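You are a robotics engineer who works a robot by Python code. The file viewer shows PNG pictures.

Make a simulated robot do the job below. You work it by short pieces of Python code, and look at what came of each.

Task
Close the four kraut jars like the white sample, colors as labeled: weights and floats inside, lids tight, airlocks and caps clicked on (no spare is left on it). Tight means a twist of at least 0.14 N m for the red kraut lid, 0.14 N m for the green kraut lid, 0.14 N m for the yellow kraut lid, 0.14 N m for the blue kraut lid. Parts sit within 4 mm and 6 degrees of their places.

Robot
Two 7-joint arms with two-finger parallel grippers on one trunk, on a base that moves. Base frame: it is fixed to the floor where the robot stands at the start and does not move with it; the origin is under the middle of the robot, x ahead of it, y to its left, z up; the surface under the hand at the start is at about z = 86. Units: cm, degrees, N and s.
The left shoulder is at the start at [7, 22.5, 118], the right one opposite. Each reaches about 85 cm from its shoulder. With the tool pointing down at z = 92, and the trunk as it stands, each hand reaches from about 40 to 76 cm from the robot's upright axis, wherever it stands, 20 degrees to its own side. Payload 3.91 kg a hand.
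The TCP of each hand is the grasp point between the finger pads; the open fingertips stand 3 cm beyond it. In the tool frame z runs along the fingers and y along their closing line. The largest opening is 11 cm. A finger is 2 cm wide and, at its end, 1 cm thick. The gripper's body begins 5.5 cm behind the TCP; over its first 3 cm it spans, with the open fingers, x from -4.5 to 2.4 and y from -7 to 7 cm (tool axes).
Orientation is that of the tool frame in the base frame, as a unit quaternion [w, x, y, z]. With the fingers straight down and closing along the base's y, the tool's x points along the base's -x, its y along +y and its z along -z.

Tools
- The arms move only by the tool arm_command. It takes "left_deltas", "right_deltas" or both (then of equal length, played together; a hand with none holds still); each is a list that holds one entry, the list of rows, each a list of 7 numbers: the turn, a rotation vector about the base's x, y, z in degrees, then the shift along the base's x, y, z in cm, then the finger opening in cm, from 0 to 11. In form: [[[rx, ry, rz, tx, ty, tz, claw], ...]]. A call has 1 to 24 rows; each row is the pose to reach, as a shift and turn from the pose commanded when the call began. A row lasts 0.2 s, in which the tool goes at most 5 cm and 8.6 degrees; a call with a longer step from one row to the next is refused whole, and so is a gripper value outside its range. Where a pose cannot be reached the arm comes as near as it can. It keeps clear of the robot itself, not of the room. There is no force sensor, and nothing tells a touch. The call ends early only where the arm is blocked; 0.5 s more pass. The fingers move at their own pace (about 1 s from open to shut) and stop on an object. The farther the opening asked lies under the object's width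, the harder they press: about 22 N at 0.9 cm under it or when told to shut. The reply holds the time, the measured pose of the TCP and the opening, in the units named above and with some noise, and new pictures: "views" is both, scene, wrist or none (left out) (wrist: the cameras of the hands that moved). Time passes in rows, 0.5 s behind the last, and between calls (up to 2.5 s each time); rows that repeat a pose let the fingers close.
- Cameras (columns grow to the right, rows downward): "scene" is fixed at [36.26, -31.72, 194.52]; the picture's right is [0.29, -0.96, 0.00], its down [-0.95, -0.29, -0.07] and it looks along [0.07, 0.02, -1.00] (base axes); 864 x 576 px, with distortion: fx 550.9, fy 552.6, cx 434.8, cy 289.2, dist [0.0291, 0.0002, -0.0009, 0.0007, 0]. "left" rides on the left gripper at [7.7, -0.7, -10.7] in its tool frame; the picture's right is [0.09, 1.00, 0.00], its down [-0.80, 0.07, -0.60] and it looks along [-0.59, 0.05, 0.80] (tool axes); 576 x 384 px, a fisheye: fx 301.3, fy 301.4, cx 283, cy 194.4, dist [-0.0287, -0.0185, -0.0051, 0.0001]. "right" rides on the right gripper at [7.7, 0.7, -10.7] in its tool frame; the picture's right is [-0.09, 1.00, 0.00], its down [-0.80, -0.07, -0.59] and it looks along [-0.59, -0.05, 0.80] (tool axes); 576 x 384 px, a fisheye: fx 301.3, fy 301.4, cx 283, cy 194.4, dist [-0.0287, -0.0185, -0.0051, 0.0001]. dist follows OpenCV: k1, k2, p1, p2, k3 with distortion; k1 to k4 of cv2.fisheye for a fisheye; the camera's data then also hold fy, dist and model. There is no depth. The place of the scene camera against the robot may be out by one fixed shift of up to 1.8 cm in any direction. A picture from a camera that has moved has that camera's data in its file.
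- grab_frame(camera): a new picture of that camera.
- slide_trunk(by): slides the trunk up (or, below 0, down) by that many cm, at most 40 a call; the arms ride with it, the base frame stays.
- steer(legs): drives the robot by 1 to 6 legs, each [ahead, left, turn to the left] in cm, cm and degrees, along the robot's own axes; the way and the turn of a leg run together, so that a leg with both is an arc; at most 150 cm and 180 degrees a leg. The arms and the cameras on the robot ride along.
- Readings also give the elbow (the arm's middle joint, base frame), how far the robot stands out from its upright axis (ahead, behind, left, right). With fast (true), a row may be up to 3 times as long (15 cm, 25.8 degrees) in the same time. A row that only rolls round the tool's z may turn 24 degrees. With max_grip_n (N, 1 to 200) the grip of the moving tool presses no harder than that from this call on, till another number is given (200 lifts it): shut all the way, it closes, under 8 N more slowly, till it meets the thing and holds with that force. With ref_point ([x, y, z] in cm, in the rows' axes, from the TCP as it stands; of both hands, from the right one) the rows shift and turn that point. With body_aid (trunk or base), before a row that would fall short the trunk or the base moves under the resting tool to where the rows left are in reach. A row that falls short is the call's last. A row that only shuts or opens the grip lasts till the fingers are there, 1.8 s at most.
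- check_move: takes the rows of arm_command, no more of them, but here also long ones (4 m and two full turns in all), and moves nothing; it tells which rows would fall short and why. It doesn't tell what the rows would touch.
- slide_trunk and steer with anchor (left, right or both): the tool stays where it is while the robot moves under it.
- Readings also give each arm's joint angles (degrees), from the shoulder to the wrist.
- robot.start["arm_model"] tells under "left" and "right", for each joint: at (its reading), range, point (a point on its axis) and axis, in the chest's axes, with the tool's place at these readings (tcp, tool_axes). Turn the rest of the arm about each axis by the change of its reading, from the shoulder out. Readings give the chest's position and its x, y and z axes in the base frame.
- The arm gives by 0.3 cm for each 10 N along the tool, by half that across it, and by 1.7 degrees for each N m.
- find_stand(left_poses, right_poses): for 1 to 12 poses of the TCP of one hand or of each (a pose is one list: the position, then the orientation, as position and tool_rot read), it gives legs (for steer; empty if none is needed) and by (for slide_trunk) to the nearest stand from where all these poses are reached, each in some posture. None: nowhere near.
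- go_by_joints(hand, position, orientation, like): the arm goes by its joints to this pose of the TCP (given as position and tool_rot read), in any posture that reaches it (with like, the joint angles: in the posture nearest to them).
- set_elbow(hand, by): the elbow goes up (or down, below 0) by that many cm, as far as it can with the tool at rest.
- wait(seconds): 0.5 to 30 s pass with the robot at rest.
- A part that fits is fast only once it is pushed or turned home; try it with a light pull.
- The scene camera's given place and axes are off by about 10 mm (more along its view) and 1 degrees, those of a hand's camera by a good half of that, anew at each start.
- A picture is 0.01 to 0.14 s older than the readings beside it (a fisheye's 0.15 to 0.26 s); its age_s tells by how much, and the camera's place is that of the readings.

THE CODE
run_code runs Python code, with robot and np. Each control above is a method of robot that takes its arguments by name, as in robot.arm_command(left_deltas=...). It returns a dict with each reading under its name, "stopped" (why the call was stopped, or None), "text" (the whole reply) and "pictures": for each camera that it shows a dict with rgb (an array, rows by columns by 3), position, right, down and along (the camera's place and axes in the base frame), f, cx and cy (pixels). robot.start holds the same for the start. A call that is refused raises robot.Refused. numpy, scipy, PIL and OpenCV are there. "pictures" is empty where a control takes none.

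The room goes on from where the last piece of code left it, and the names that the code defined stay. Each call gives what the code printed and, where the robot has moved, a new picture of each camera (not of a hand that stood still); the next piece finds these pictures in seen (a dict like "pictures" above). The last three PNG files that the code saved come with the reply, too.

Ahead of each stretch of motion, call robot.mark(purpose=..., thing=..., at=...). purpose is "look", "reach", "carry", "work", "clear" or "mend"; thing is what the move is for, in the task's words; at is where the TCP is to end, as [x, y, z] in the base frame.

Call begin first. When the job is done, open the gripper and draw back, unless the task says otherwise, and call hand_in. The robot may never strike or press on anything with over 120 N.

Request:
begin()

```text
The code runs in /workdir/runs/start0.
clock: 0.0
left_position: [30.23, -6.03, 119.65]
left_tool_rot: [-0.001, 0.0, 1.0, 0.001]
left_opening: 11.02
left_joint angles: [167.4, 5.6, -112.4, 106.7, -41.0, 68.7, -152.0]
left_elbow: [14.27, 23.79, 147.18]
right_position: [32.99, -39.28, 116.67]
right_tool_rot: [-0.001, 0.0, 1.0, 0.0]
right_opening: 11.02
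right_joint angles: [15.1, 139.4, 2.9, 116.8, -83.6, 51.8, 114.1]
right_elbow: [2.84, -42.18, 140.44]
trunk travel left (down, up): [-67.5, 26.5]
robot x, y, heading: [0.38, 0.04, -0.1]
stands out: [37.8, 26.5, 30.4, 49.8]
chest position: [0.18, -0.17, 118.21]
chest axes: [[1.0, 0.0, -0.0011], [0.0, 1.0, 0.0009], [0.0011, -0.0009, 1.0]]
at 0 s; pictures: scene, right, left
```

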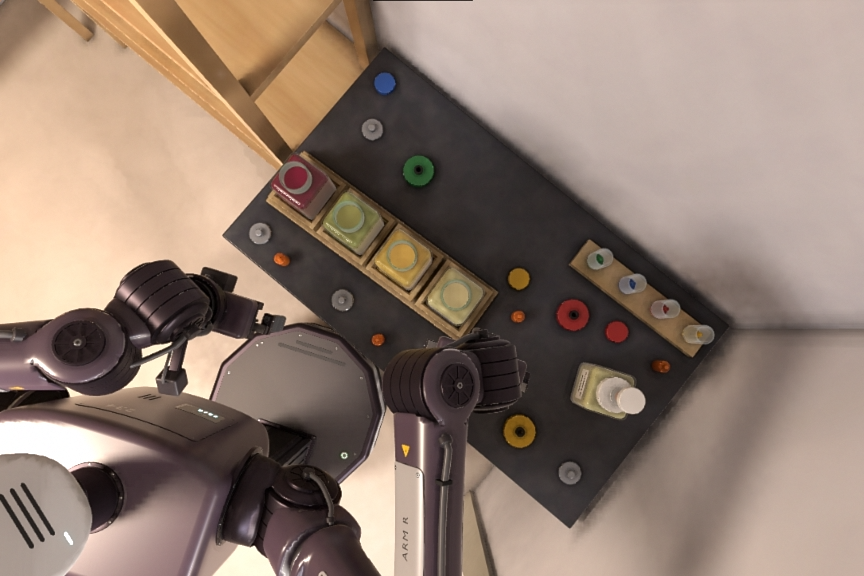

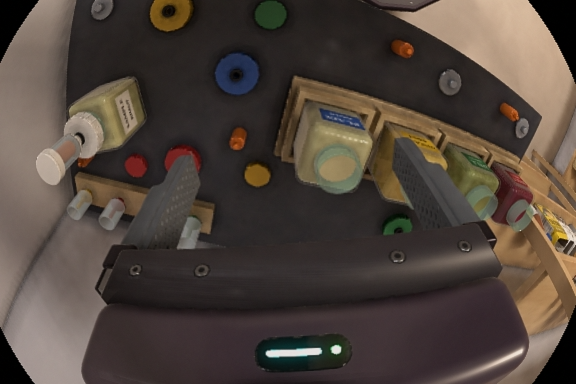

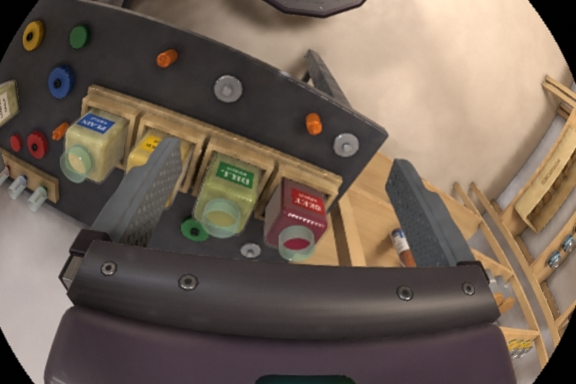

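```python
import os
from PIL import Image
print(os.getcwd(), os.listdir('.'))
print(robot.start.keys())
for k,v in robot.start.items():
    if k not in('pictures',): print(k, v)
for c,p in robot.start['pictures'].items():
    print(c,{k:(v if k!='rgb' else v.shape) for k,v in p.items()})
print([m for m in dir(robot) if not m.startswith('_')])
def crop(p,box,s,name):
    im=Image.fromarray(p['rgb'] if isinstance(p,dict) else p).crop(box)
    im=im.resize((int(im.width*s),int(im.height*s)),Image.BICUBIC); im.save(name)
S=robot.start['pictures']
crop(S['scene'],(490,220,750,530),4,'a.png')
crop(S['scene'],(220,40,530,360),4,'b.png')
crop(S['right'],(0,0,300,260),4,'c.png')
```

```text
/workdir/runs/start0 ['now.json', '.link', '.new', '.mark', '.shown', 'printed.txt', 'pics']
dict_keys(['stopped', 'text', 'clock', 'left_position', 'left_tool_rot', 'left_opening', 'left_joint angles', 'left_elbow', 'right_position', 'right_tool_rot', 'right_opening', 'right_joint angles', 'right_elbow', 'trunk travel left (down, up)', 'robot x, y, heading', 'stands out', 'chest position', 'chest axes', 'pictures', 'arm_model'])
stopped None
text clock: 0.0
left_position: [30.23, -6.03, 119.65]
left_tool_rot: [-0.001, 0.0, 1.0, 0.001]
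left_opening: 11.02
left_joint angles: [167.4, 5.6, -112.4, 106.7, -41.0, 68.7, -152.0]
left_elbow: [14.27, 23.79, 147.18]
right_position: [32.99, -39.28, 116.67]
right_tool_rot: [-0.001, 0.0, 1.0, 0.0]
right_opening: 11.02
right_joint angles: [15.1, 139.4, 2.9, 116.8, -83.6, 51.8, 114.1]
right_elbow: [2.84, -42.18, 140.44]
trunk travel left (down, up): [-67.5, 26.5]
robot x, y, heading: [0.38, 0.04, -0.1]
stands out: [37.8, 26.5, 30.4, 49.8]
chest position: [0.18, -0.17, 118.21]
chest axes: [[1.0, 0.0, -0.0011], [0.0, 1.0, 0.0009], [0.0011, -0.0009, 1.0]]
clock 0.0
left_position [30.23, -6.03, 119.65]
left_tool_rot [-0.001, 0.0, 1.0, 0.001]
left_opening 11.02
left_joint angles [167.4, 5.6, -112.4, 106.7, -41.0, 68.7, -152.0]
left_elbow [14.27, 23.79, 147.18]
right_position [32.99, -39.28, 116.67]
right_tool_rot [-0.001, 0.0, 1.0, 0.0]
right_opening 11.02
right_joint angles [15.1, 139.4, 2.9, 116.8, -83.6, 51.8, 114.1]
right_elbow [2.84, -42.18, 140.44]
trunk travel left (down, up) [-67.5, 26.5]
robot x, y, heading [0.38, 0.04, -0.1]
stands out [37.8, 26.5, 30.4, 49.8]
chest position [0.18, -0.17, 118.21]
chest axes [[1.0, 0.0, -0.0011], [0.0, 1.0, 0.0009], [0.0011, -0.0009, 1.0]]
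arm_model {'left': {'at': [167.38, 5.61, -112.45, 106.71, -41.0, 68.67, -152.02], 'range': [[-66.0, 170.0], [-23.0, 147.0], [-147.0, 147.0], [2.0, 144.0], [-84.0, 84.0], [-115.0, 115.0], [-172.0, 172.0]], 'point': [[6.87, 15.6, -0.18], [6.87, 22.6, -0.19], [8.82, 23.49, 8.55], [14.15, 23.72, 28.96], [23.73, -2.54, 23.03], [29.9, -5.81, 20.31], [29.91, -5.82, 14.81]], 'axis': [[0.0, -1.0, 0.0009], [-0.9761, 0.0002, 0.2175], [-0.2164, -0.0986, -0.9713], [0.894, 0.3798, -0.2377], [-0.3201, 0.1701, -0.932], [0.469, 0.8832, 0.0001], [-0.0012, 0.0005, 1.0]], 'slides': [False, False, False, False, False, False, False], 'tcp': [29.92, -5.82, 1.31], 'tool_axes': [[-1.0, -0.0001, -0.0012], [-0.0001, 1.0, -0.0005], [0.0012, -0.0005, -1.0]]}, 'right': {'at': [15.14, 139.41, 2.88, 116.77, -83.6, 51.82, 114.15], 'range': [[-66.0, 170.0], [-23.0, 147.0], [-147.0, 147.0], [2.0, 144.0], [-84.0, 84.0], [-115.0, 115.0], [-172.0, 172.0]], 'point': [[6.87, -15.4, -0.15], [6.87, -22.4, -0.15], [5.08, -28.25, 6.45], [2.81, -41.82, 22.44], [30.18, -33.63, 22.07], [32.6, -39.01, 17.44], [32.6, -39.02, 11.94]], 'axis': [[0.0, -1.0, 0.0009], [-0.965, -0.0002, -0.2622], [-0.1991, -0.65, 0.7334], [-0.219, 0.7589, 0.6132], [0.2524, -0.563, 0.7869], [0.9122, 0.4097, 0.0006], [0.0011, -0.001, -1.0]], 'slides': [False, False, False, False, False, False, False], 'tcp': [32.62, -39.03, -1.56], 'tool_axes': [[-1.0, -0.0006, -0.0011], [-0.0006, 1.0, -0.001], [0.0011, -0.001, -1.0]]}}
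scene {'position': array([ 36.26, -31.72, 194.52]), 'right': array([ 0.2944, -0.9557,  0.    ]), 'down': array([-0.9533, -0.2937, -0.0706]), 'along': array([ 0.0675,  0.0208, -0.9975]), 'f': 550.9, 'cx': 434.8, 'cy': 289.2, 'fy': 552.6, 'dist': array([ 0.0291,  0.0002, -0.0009,  0.0007,  0.    ]), 'model': 'radial', 'age_s': 0.124, 'rgb': (576, 864, 3)}
right {'position': array([ 25.03, -38.45, 127.5 ]), 'right': array([0.0877, 0.9962, 0.0016]), 'down': array([ 0.8018, -0.0716,  0.5933]), 'along': array([ 0.5911, -0.0507, -0.805 ]), 'f': 301.3, 'cx': 283.0, 'cy': 194.4, 'fy': 301.4, 'dist': array([-0.0287, -0.0185, -0.0051,  0.0001]), 'model': 'fisheye', 'age_s': 0.171, 'rgb': (384, 576, 3)}
left {'position': array([ 22.62,  -6.67, 130.31]), 'right': array([-0.0883,  0.9961,  0.0015]), 'down': array([0.8017, 0.0702, 0.5936]), 'along': array([ 0.5912,  0.0536, -0.8047]), 'f': 301.3, 'cx': 283.0, 'cy': 194.4, 'fy': 301.4, 'dist': array([-0.0287, -0.0185, -0.0051,  0.0001]), 'model': 'fisheye', 'age_s': 0.191, 'rgb': (384, 576, 3)}
['Refused', 'start']
at 0 s; pictures: a.png, b.png, c.png
```

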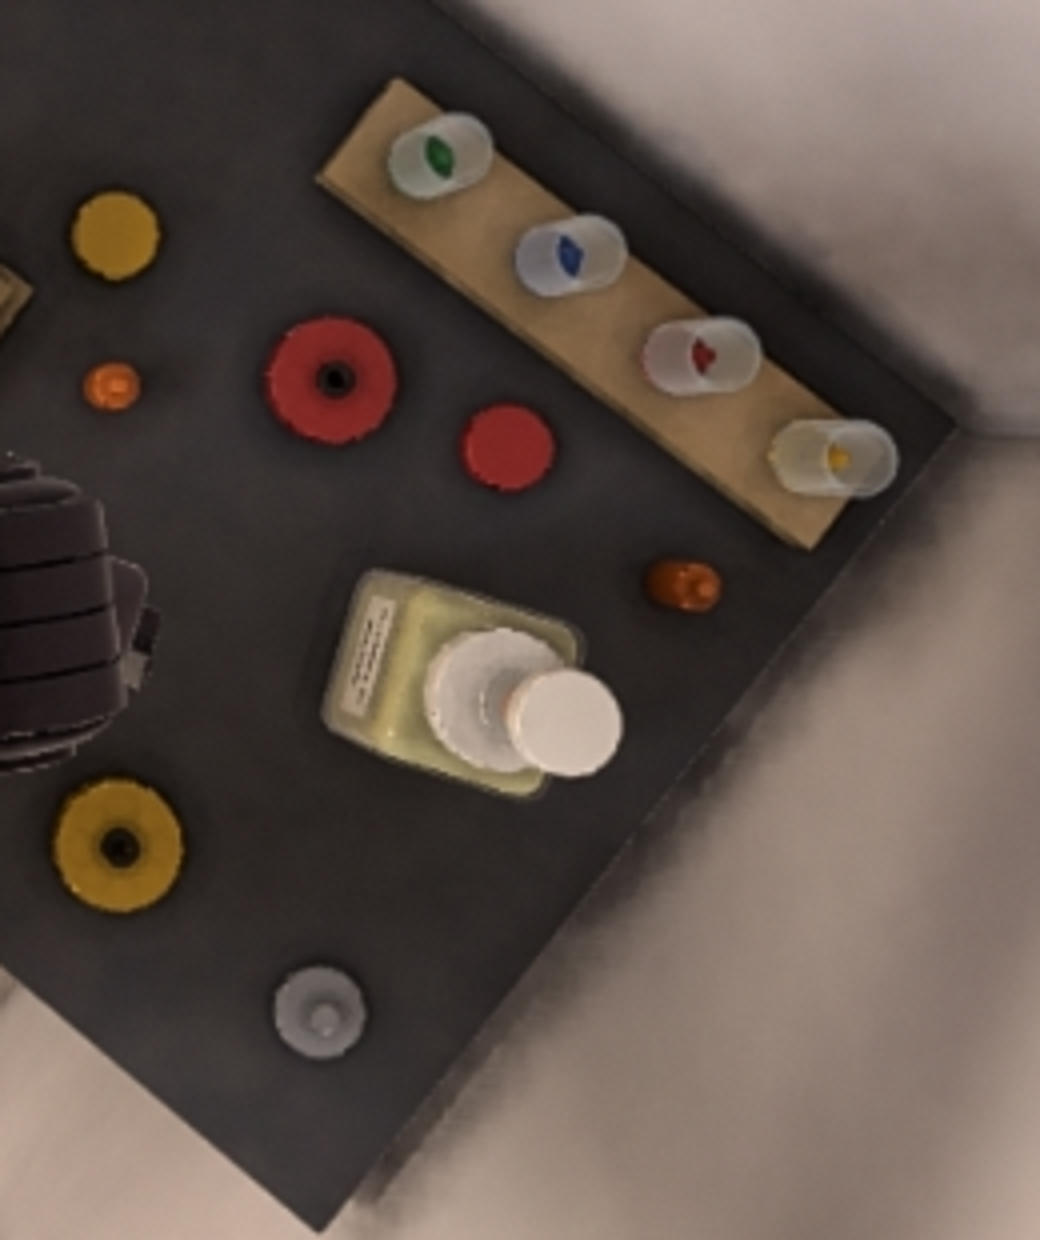

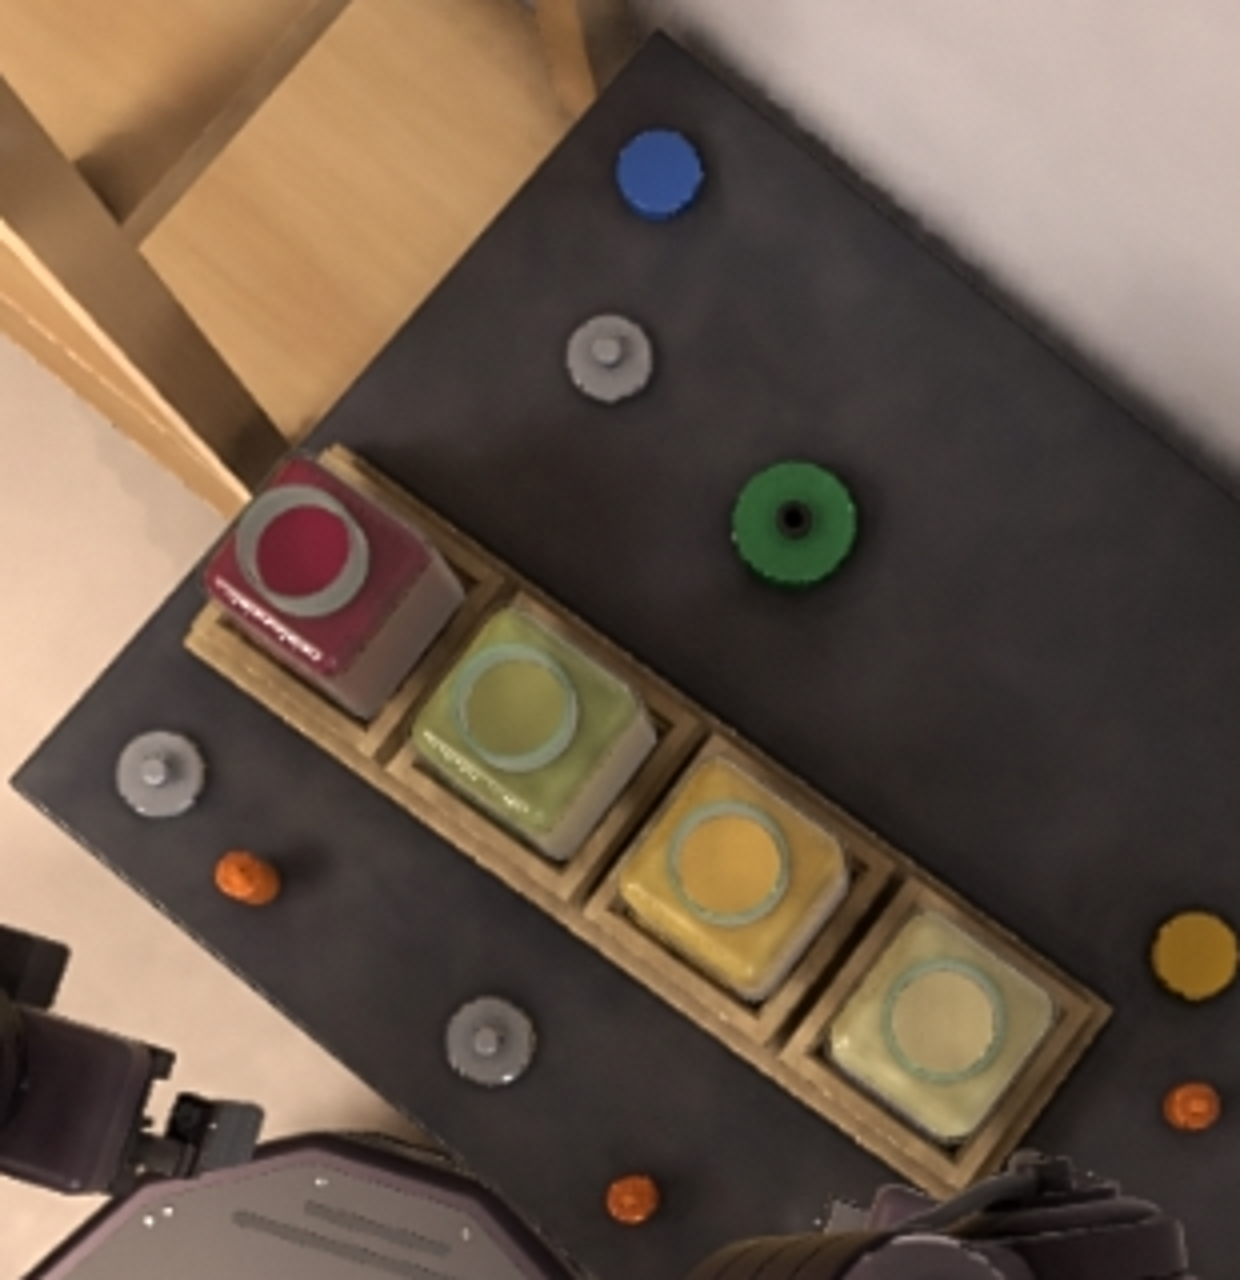

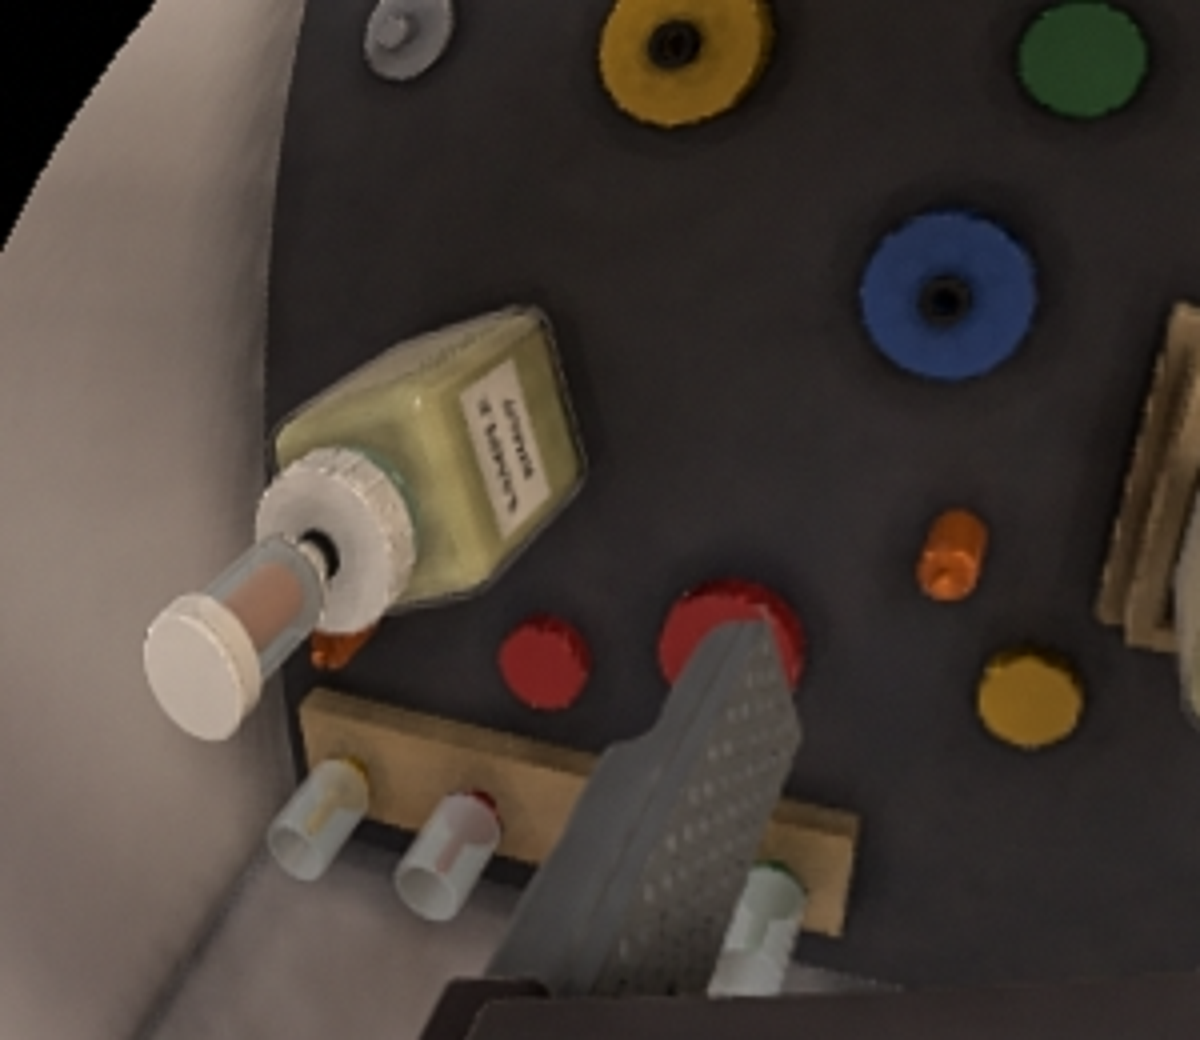

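```python
import time
crop(S['right'],(270,0,576,260),4,'a.png')
crop(S['left'],(0,0,200,240),5,'b.png')
crop(S['left'],(180,40,400,280),5,'c.png')
```

```text
at 0 s; pictures: a.png, b.png, c.png
```

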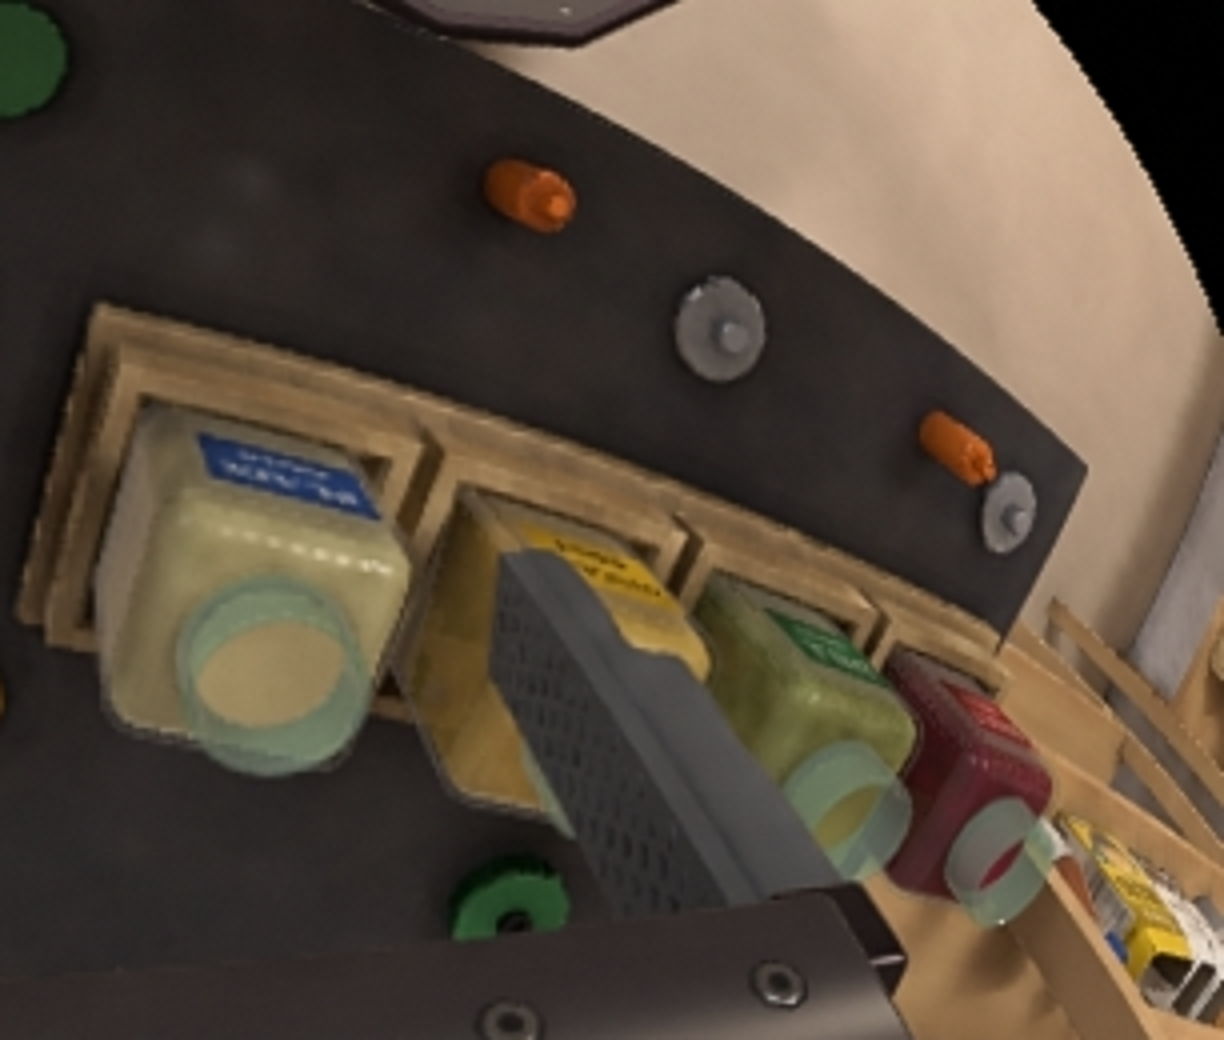

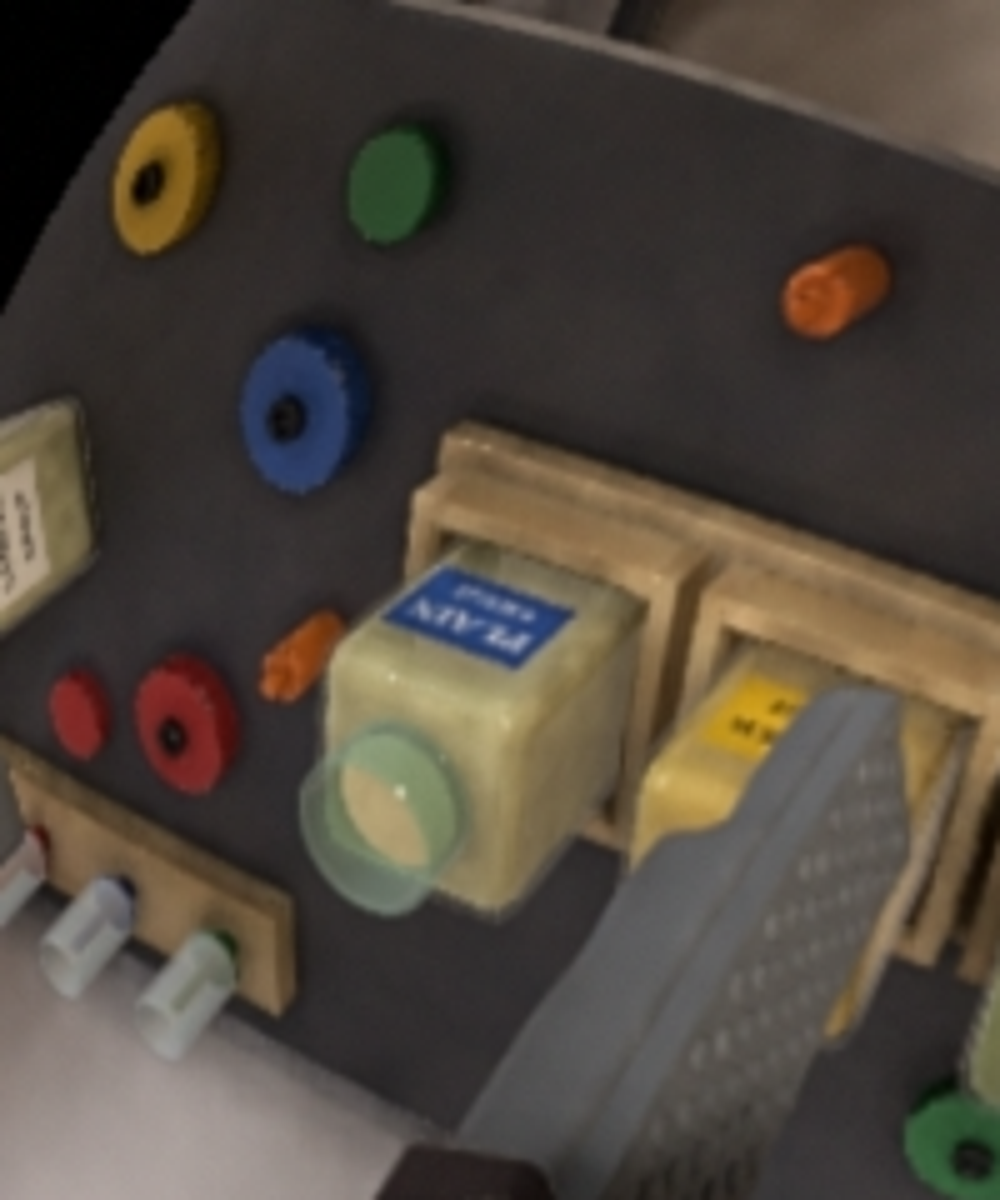

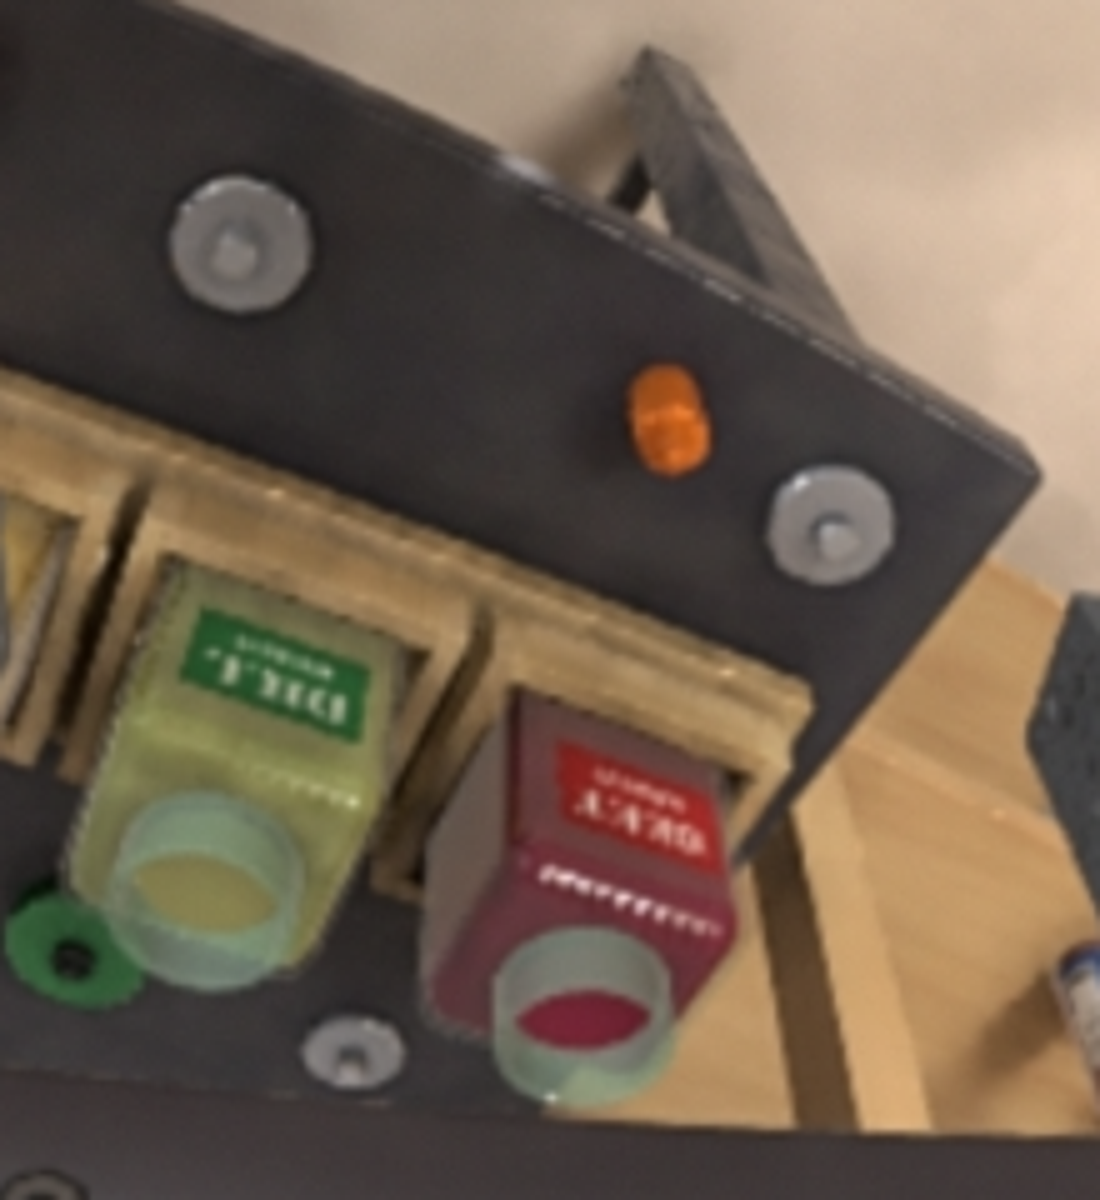

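```python
import cv2, pickle
from scipy.spatial.transform import Rotation as Rot
from scipy.optimize import least_squares
r=robot.grab_frame(camera='scene')
print(r.keys()); print(r['text'])
def avg(cam,n=8):
    fs=[robot.grab_frame(camera=cam) for i in range(n)]
    ps=[f['pictures'][cam] for f in fs]
    p=dict(ps[-1]); p['rgb']=np.clip(np.mean([q['rgb'].astype(float) for q in ps],0)+.5,0,255).astype(np.uint8)
    for k in ('position','right','down','along'): p[k]=np.mean([q[k] for q in ps],0)
    p['raw']=fs
    return p
t=time.time()
A0={c:avg(c,6) for c in('scene','left','right')}
print(time.time()-t)
for c in A0:
    print(c,[ (f['pictures'][c]['position'],f.get('clock')) for f in A0[c]['raw']])
    print(np.std([f['pictures'][c]['rgb'].astype(float) for f in A0[c]['raw']],0).mean())
crop(A0['right'],(20,60,230,260),6,'a.png')
```

```text
dict_keys(['stopped', 'text', 'taken', 'pictures'])
taken
15.3007333278656
scene [(array([ 36.26, -31.72, 194.52]), None), (array([ 36.26, -31.72, 194.52]), None), (array([ 36.26, -31.72, 194.52]), None), (array([ 36.26, -31.72, 194.52]), None), (array([ 36.26, -31.72, 194.52]), None), (array([ 36.26, -31.72, 194.52]), None)]
0.692003580775952
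left [(array([ 22.62,  -6.67, 130.31]), None), (array([ 22.62,  -6.67, 130.31]), None), (array([ 22.62,  -6.67, 130.31]), None), (array([ 22.62,  -6.67, 130.31]), None), (array([ 22.62,  -6.67, 130.31]), None), (array([ 22.62,  -6.67, 130.31]), None)]
4.034117608283095
right [(array([ 25.03, -38.45, 127.5 ]), None), (array([ 25.03, -38.45, 127.5 ]), None), (array([ 25.03, -38.45, 127.5 ]), None), (array([ 25.03, -38.45, 127.5 ]), None), (array([ 25.03, -38.45, 127.5 ]), None), (array([ 25.03, -38.45, 127.5 ]), None)]
3.2853211158317586
at 0 s; pictures: a.png
```

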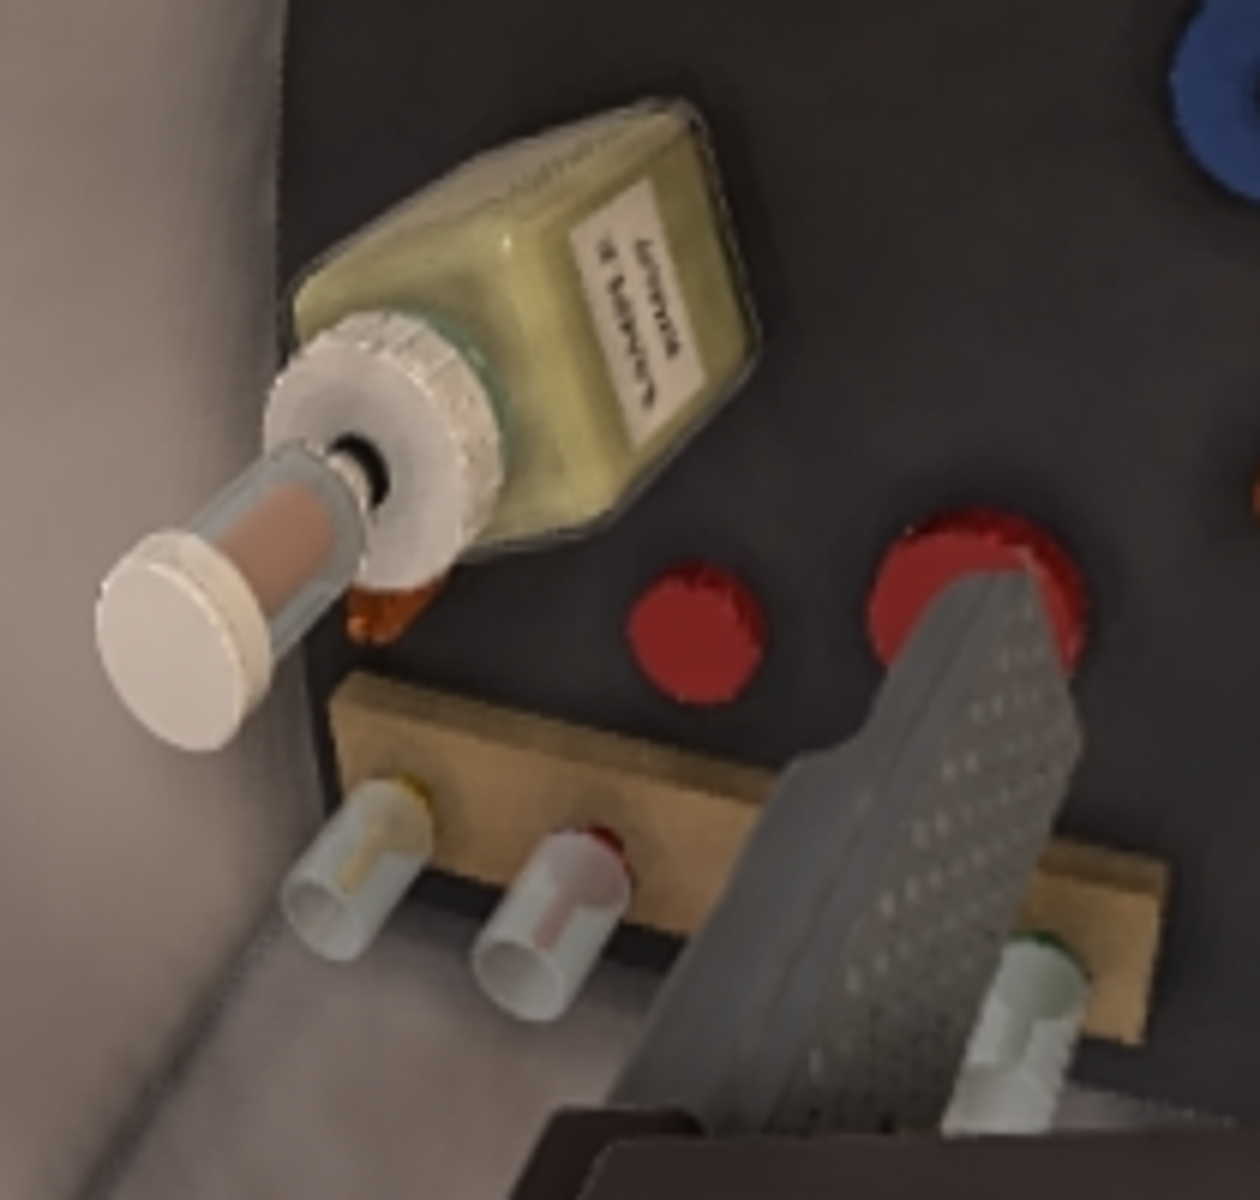

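```python
np.set_printoptions(precision=2,suppress=True,linewidth=160)
def camR(p):
    M=np.array([p['right'],p['down'],p['along']]).T
    u,s,vt=np.linalg.svd(M); return u@vt
def proj_c(p,Xc):
    Xc=np.atleast_2d(Xc); d=p['dist']
    if p['model']=='fisheye':
        r=np.hypot(Xc[:,0],Xc[:,1])+1e-12; th=np.arctan2(r,Xc[:,2])
        td=th*(1+d[0]*th**2+d[1]*th**4+d[2]*th**6+d[3]*th**8)
        x=Xc[:,0]/r*td; y=Xc[:,1]/r*td
    else:
        a=Xc[:,0]/Xc[:,2]; b=Xc[:,1]/Xc[:,2]; r2=a*a+b*b
        k=1+d[0]*r2+d[1]*r2**2+d[4]*r2**3
        x=a*k+2*d[2]*a*b+d[3]*(r2+2*a*a); y=b*k+d[2]*(r2+2*b*b)+2*d[3]*a*b
    return np.c_[x*p['f']+p['cx'],y*p['fy']+p['cy']]
def proj(p,X):
    return proj_c(p,(np.atleast_2d(X)-p['position'])@camR(p))
def ray_c(p,uv):
    uv=np.atleast_2d(np.array(uv,float)); d=p['dist']
    x=(uv[:,0]-p['cx'])/p['f']; y=(uv[:,1]-p['cy'])/p['fy']
    if p['model']=='fisheye':
        td=np.hypot(x,y)+1e-12; th=td.copy()
        for i in range(20): th=td/(1+d[0]*th**2+d[1]*th**4+d[2]*th**6+d[3]*th**8)
        return np.c_[x/td*np.sin(th),y/td*np.sin(th),np.cos(th)]
    a,b=x.copy(),y.copy()
    for i in range(15):
        r2=a*a+b*b;k=1+d[0]*r2+d[1]*r2**2+d[4]*r2**3
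        a,b=(x-(2*d[2]*a*b+d[3]*(r2+2*a*a)))/k,(y-(d[2]*(r2+2*b*b)+2*d[3]*a*b))/k
    v=np.c_[a,b,np.ones_like(a)]; return v/np.linalg.norm(v,axis=1)[:,None]
def ray(p,uv): return ray_c(p,uv)@camR(p).T
def onz(p,uv,z):
    d=ray(p,uv); t=(z-p['position'][2])/d[:,2]; return (p['position']+d*t[:,None]).squeeze()
def tri(obs):
    A=np.zeros((3,3));b=np.zeros(3)
    for p,uv in obs:
        d=ray(p,uv)[0]; M=np.eye(3)-np.outer(d,d); A+=M;b+=M@p['position']
    X=np.linalg.solve(A,b)
    return X,[np.round(proj(p,X)[0]-uv,1) for p,uv in obs]
def cv(o,s): return lambda x,y:np.array([o[0]+x/s-.5,o[1]+y/s-.5])
sa=cv((490,220),4); sb=cv((220,40),4); ra=cv((0,0),4); rb=cv((270,0),4); la=cv((0,0),5); lb=cv((180,40),5); rc=cv((20,60),6)
P={
'capY':dict(scene=sa(116,235),right=ra(1030,703)),
'capR':dict(scene=sa(508,448),right=rc(694,641),left=la(76,716)),
'capG':dict(right=ra(1083,60),left=la(391,186)),
'lidY':dict(scene=sa(120,848),right=ra(673,46),left=la(146,184)),
'lidB':dict(right=ra(944,300),left=la(284,420)),
'lidR':dict(scene=sa(336,379),left=la(170,738)),
'lidG':dict(scene=sb(794,518),right=rb(514,926),left=lb(71,962)),
'f1':dict(scene=sa(117,384),right=ra(942,578),left=la(275,687)),
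'f2':dict(scene=sa(703,588),right=rc(362,630)),
'f3':dict(scene=sb(630,1200),right=rb(555,206),left=la(808,302)),
'f4':dict(scene=sb(236,877),right=rb(987,470),left=lb(676,450)),
'w1':dict(scene=sa(323,1018),right=ra(390,31)),
'w2':dict(scene=sb(486,1042),right=rb(731,337),left=lb(234,255)),
'w3':dict(scene=sb(153,771),right=rb(1017,521),left=lb(833,540)),
'w4':dict(scene=sb(606,348),left=lb(353,1071)),
'scap':dict(scene=sa(566,722),right=rc(170,650)),
'aY':dict(scene=sa(859,458),right=rc(322,919)),
'aR':dict(scene=sa(722,355),right=rc(518,979)),
'jB':dict(scene=sb(945,1020),right=rb(272,691),left=la(368,838)),
'jG':dict(scene=sb(513,705),left=lb(200,915)),
'jR':dict(scene=sb(298,548),left=lb(587,1041)),
'tc1':dict(scene=sb(12,782),right=rb(1087,466),left=lb(1042,476)),
'rk1':dict(scene=sa(318,177),right=rc(1168,893),left=la(281,925)),
'rk2':dict(scene=sa(397,77),right=rc(1141,1044),left=la(279,1016)),
}
for k,o in P.items():
    X,e=tri([(A0[c],uv) for c,uv in o.items()]); print(k,X,list(o),e)
```

```text
capY [ 50.34 -44.6   87.43] ['scene', 'right'] [array([0.7, 0.3]), array([ 0.9, -0.1])]
capR [ 45.61 -65.28  87.83] ['scene', 'right', 'left'] [array([-0.6,  1.9]), array([-1.7, -2.6]), array([1. , 3.5])]
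capG [ 25.59 -40.12  87.44] ['right', 'left'] [array([-0.5, -3.5]), array([0.1, 2.7])]
lidY [ 22.42 -52.82  88.9 ] ['scene', 'right', 'left'] [array([0.8, 0.7]), array([ 0.6, -4.7]), array([0. , 3.4])]
lidB [ 33.11 -45.33  88.89] ['right', 'left'] [array([-0.4, -3.3]), array([0. , 2.4])]
lidR [ 46.11 -56.58  88.63] ['scene', 'left'] [array([0.5, 3.1]), array([1.3, 2.2])]
lidG [ 64.41 -20.04  88.53] ['scene', 'right', 'left'] [array([2.1, 3.3]), array([-0.4,  1. ]), array([3.2, 1.6])]
f1 [ 42.77 -46.41  90.84] ['scene', 'right', 'left'] [array([1. , 2.7]), array([ 0.9, -0.5]), array([1.1, 2.2])]
f2 [ 42.32 -74.4   91.12] ['scene', 'right'] [array([-0.6, -1.3]), array([-1.1, -0.7])]
f3 [ 30.82 -22.52  90.39] ['scene', 'right', 'left'] [array([2.6, 2.1]), array([ 2.1, -1.1]), array([2.2, 2.7])]
f4 [40.05  0.05 90.  ] ['scene', 'right', 'left'] [array([2.8, 1.1]), array([0.6, 0.9]), array([3.1, 0. ])]
w1 [ 18.34 -63.68  89.4 ] ['scene', 'right'] [array([ 0.4, -2.2]), array([-0.6, -2.2])]
w2 [ 36.01 -13.39  87.5 ] ['scene', 'right', 'left'] [array([3.3, 1.6]), array([1.8, 0. ]), array([2.9, 1.2])]
w3 [43.9   6.33 86.98] ['scene', 'right', 'left'] [array([3.5, 1.4]), array([0.3, 1.4]), array([ 3.9, -0.3])]
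w4 [70.12 -8.7  87.96] ['scene', 'left'] [array([2.9, 2.5]), array([3. , 1.7])]
scap [ 34.72 -64.45 106.42] ['scene', 'right'] [array([-0.2, -0.6]), array([-0.6, -0.5])]
aY [ 49.68 -78.    94.71] ['scene', 'right'] [array([-0.6, -1. ]), array([-0.9, -0.5])]
aR [ 52.24 -71.01  94.8 ] ['scene', 'right'] [array([-0.4, -0.5]), array([-0.5, -0.2])]
jB [ 42.41 -33.92 100.78] ['scene', 'right', 'left'] [array([2., 3.]), array([1.9, 1. ]), array([2.1, 1.6])]
jG [ 49.96 -12.27 100.91] ['scene', 'left'] [array([2.3, 2.4]), array([3.4, 2.4])]
jR [ 53.89  -1.36 100.69] ['scene', 'left'] [array([2.9, 1.7]), array([3.4, 1.6])]
tc1 [41.4  13.76 84.97] ['scene', 'right', 'left'] [array([2.5, 1.3]), array([-0.1,  1.8]), array([ 3.2, -0.8])]
rk1 [ 55.43 -52.92  88.51] ['scene', 'right', 'left'] [array([-0. ,  1.7]), array([-0.8, -0.5]), array([1. , 1.8])]
rk2 [ 60.93 -55.22  88.68] ['scene', 'right', 'left'] [array([-0.1,  2.9]), array([-1.5, -0.9]), array([1.8, 3. ])]
at 0 s; pictures: none, as the robot has not moved
```

```python
def q2R(q): return Rot.from_quat([q[1],q[2],q[3],q[0]]).as_matrix()
def R2q(R):
    x,y,z,w=Rot.from_matrix(R).as_quat(); return [w,x,y,z]
def rv(v): return Rot.from_rotvec(np.radians(v)).as_matrix()
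def corr(p,c):
    # c: 3 translation (cm, camera axes), 3 rotation (deg, camera axes)
    q={k:v for k,v in p.items() if k!='raw'}; R=camR(p); q['position']=p['position']+R@c[:3]; R=R@rv(c[3:6])
    q['right'],q['down'],q['along']=R.T; return q
keys=list(P); grp={k:(k[:3] if k[:3] in('cap','lid') else k[0] if k[0] in 'fwaj' else k[:2]) for k in keys}
X0=np.array([tri([(A0[c],uv) for c,uv in P[k].items()])[0] for k in keys])
def res(x):
    C={'scene':x[:6],'left':x[6:12],'right':x[12:18]}; X=x[18:].reshape(-1,3); out=[]
    cs={c:corr(A0[c],C[c]) for c in C}
    for i,k in enumerate(keys):
        for c,uv in P[k].items(): out+=list((proj(cs[c],X[i])[0]-uv)/.4)
    for g in set(grp.values()):
        z=np.array([X[i,2] for i,k in enumerate(keys) if grp[k]==g]); out+=list((z-z.mean())/.05)
    out+=list(C['scene']/[1.2,1.2,1.8,.7,.7,.7])+list(C['left']/[.35,.35,.5,.4,.4,.4])+list(C['right']/[.35,.35,.5,.4,.4,.4])
    return np.array(out)
s=least_squares(res,np.r_[np.zeros(18),X0.ravel()],loss='soft_l1')
print(s.x[:18].reshape(3,6), np.sqrt(np.mean(s.fun**2)))
CAL={'scene':s.x[:6].copy(),'left':s.x[6:12].copy(),'right':s.x[12:18].copy()}
B0={c:corr(A0[c],CAL[c]) for c in CAL}
XP=dict(zip(keys,s.x[18:].reshape(-1,3)))
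for k in keys: print(k,XP[k],[np.round(proj(B0[c],XP[k])[0]-uv,1) for c,uv in P[k].items()])
crop(A0['right'],(90,120,510,310),3,'a.png')
crop(A0['left'],(60,120,510,310),3,'b.png')
```

```text
[[ 0.14  0.4   0.44  0.04  0.36 -0.14]
 [ 0.06 -0.21  0.4  -0.29  0.19 -0.59]
 [-0.03  0.28 -0.37  0.42 -0.51  0.53]] 0.7360830109897849
capY [ 50.38 -45.28  86.98] [array([-0.1, -0.2]), array([-0.2, -0.1])]
capR [ 46.08 -66.3   86.96] [array([-0.2, -0.1]), array([-0.2, -0.2]), array([-0.2,  0.4])]
capG [ 25.77 -40.23  86.98] [array([-0.1, -0.1]), array([0.2, 0.1])]
lidY [ 22.46 -53.61  87.98] [array([-0.2, -0.2]), array([-0.2, -0.2]), array([-0.1,  0.1])]
lidB [ 33.47 -45.76  87.99] [array([-0.1,  0.1]), array([ 0.1, -0.1])]
lidR [ 46.68 -57.27  87.98] [array([-0. ,  0.1]), array([0. , 0.2])]
lidG [ 64.81 -20.29  87.99] [array([0.1, 0.3]), array([-0.2,  0.2]), array([0.6, 0. ])]
f1 [ 43.13 -47.01  90.2 ] [array([0.1, 0.4]), array([0.7, 1.3]), array([-0.6, -0.3])]
f2 [ 42.27 -75.7   90.23] [array([ 0.1, -0.3]), array([-0. , -0.4])]
f3 [ 30.97 -22.75  90.22] [array([-0.5,  0. ]), array([-0.2, -0.3]), array([-0. ,  1.1])]
f4 [40.05 -0.4  90.23] [array([-0.3, -0.6]), array([-0.2, -0.5]), array([-0.2,  0. ])]
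w1 [ 17.71 -65.17  87.5 ] [array([0.3, 0. ]), array([ 0.3, -0.1])]
w2 [ 36.1  -13.69  87.49] [array([ 0.2, -0.2]), array([ 0.2, -0.3]), array([0., 0.])]
w3 [43.77  5.64 87.49] [array([0.8, 0.2]), array([0.2, 0.1]), array([0.3, 0.1])]
w4 [70.3  -8.87 87.49] [array([0.2, 0.1]), array([0.2, 0.1])]
scap [ 34.58 -65.25 106.26] [array([0.1, 0.4]), array([0.2, 0.1])]
aY [ 49.59 -79.06  94.34] [array([-0. ,  0.1]), array([0. , 0.1])]
aR [ 52.24 -72.03  94.34] [array([0.1, 0.1]), array([ 0.2, -0. ])]
jB [ 42.71 -34.26 100.29] [array([0.2, 0.1]), array([0.1, 0.5]), array([ 0. , -0.6])]
jG [ 50.15 -12.52 100.3 ] [array([-0. , -0.1]), array([-0. , -0.1])]
jR [ 53.86  -1.6  100.3 ] [array([-0.1, -0.1]), array([-0.1, -0.1])]
tc1 [41.27 12.87 85.65] [array([-0.1,  0.2]), array([-0.2,  0.3]), array([ 0., -0.])]
rk1 [ 55.9  -53.68  87.75] [array([-0.3, -0.4]), array([-0.1,  0.2]), array([-0.9, -1.3])]
rk2 [ 61.65 -56.04  87.76] [array([ 0., -0.]), array([-0.1, -0.2]), array([0.2, 0.1])]
at 0 s; pictures: a.png, b.png
```

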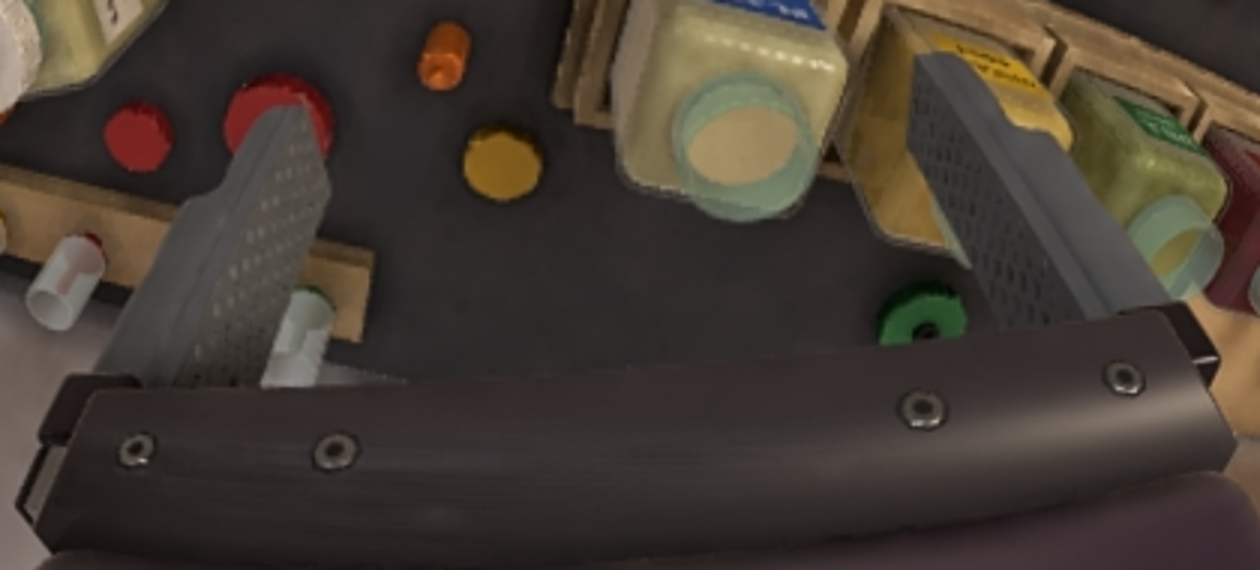

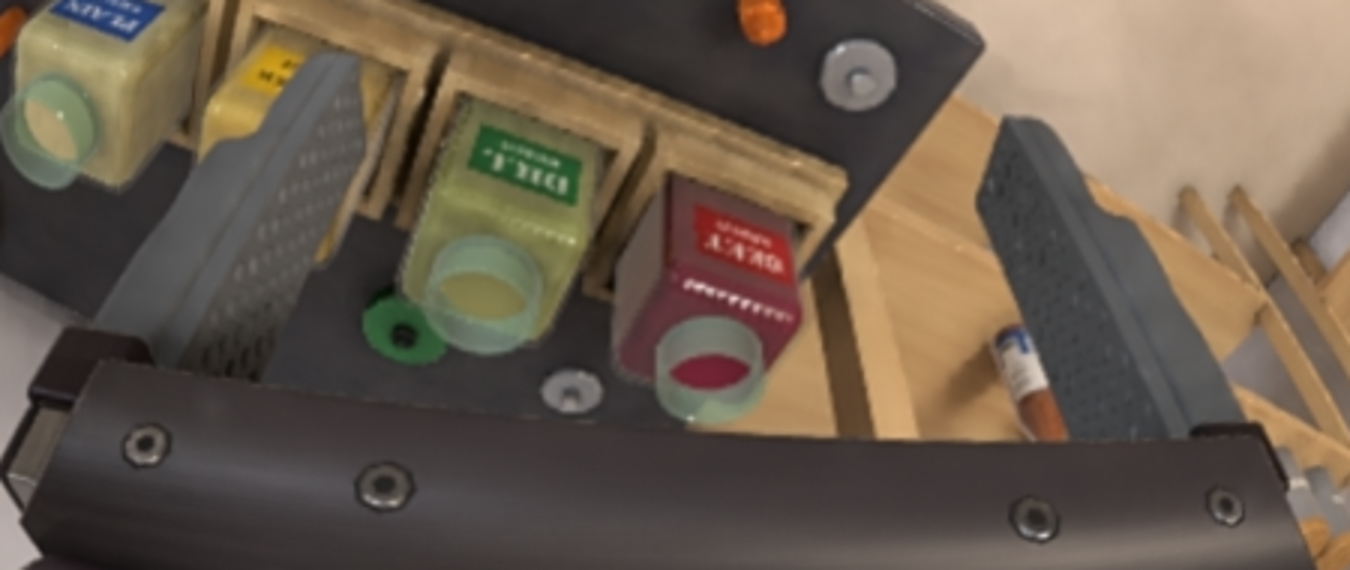

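```python
st=robot.start
TP={h:(np.array(st[h+'_position']),q2R(st[h+'_tool_rot'])) for h in('left','right')}
for h in TP:
    t,R=TP[h]; print(h,R.T@(A0[h]['position']-t)); print(np.round(R.T@camR(A0[h]),4).tolist())
    pts=np.array([[1,-5.5,3],[-1,-5.5,3],[1,5.5,3],[-1,5.5,3]])
    print(proj(A0[h],pts@R.T+t),proj(B0[h],pts@R.T+t))
fa=cv((90,120),3); fb=cv((60,120),3)
print([fa(304,104),fa(331,188),fa(917,56),fa(906,140)])
print([fb(360,57),fb(366,142),fb(1003,117),fb(976,200)])
def zoom(p,c,hw,s,gam=1.):
    im=Image.fromarray((255*(p['rgb']/255.)**gam).astype(np.uint8)).crop((c[0]-hw,c[1]-hw,c[0]+hw,c[1]+hw)); return im.resize((2*hw*s,2*hw*s),Image.BICUBIC)
def grid(ims,n,name):
    w,h=ims[0].size; G=Image.new('RGB',(w*n,h*((len(ims)+n-1)//n)))
    for i,m in enumerate(ims): G.paste(m,(w*(i%n),h*(i//n)))
    G.save(name)
grid([zoom(A0['right'],(190,170),30,10,.7),zoom(A0['right'],(400,155),30,10,.7),zoom(A0['left'],(175,155),30,10,.7),zoom(A0['left'],(395,175),30,10,.7)],2,'a.png')
```

```text
left [  7.63  -0.62 -10.65]
[[0.0883, -0.8005, -0.5928], [0.9961, 0.0714, 0.052], [0.0007, -0.5951, 0.8037]]
[[177.87 133.28]
 [180.99 166.06]
 [386.61 149.79]
 [377.51 180.69]] [[173.56 133.31]
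 [176.73 166.75]
 [387.62 152.31]
 [377.78 183.7 ]]
right [  7.98   0.83 -10.81]
[[-0.0877, -0.8006, -0.5927], [0.9961, -0.0716, -0.0507], [-0.0018, -0.5949, 0.8038]]
[[177.98 154.44]
 [187.04 184.46]
 [382.59 138.07]
 [379.7  170.08]] [[183.16 153.41]
 [192.07 182.93]
 [382.74 135.43]
 [380.46 166.95]]
[array([190.83, 154.17]), array([199.83, 182.17]), array([395.17, 138.17]), array([391.5 , 166.17])]
[array([179.5, 138.5]), array([181.5 , 166.83]), array([393.83, 158.5 ]), array([384.83, 186.17])]
at 0 s; pictures: a.png
```

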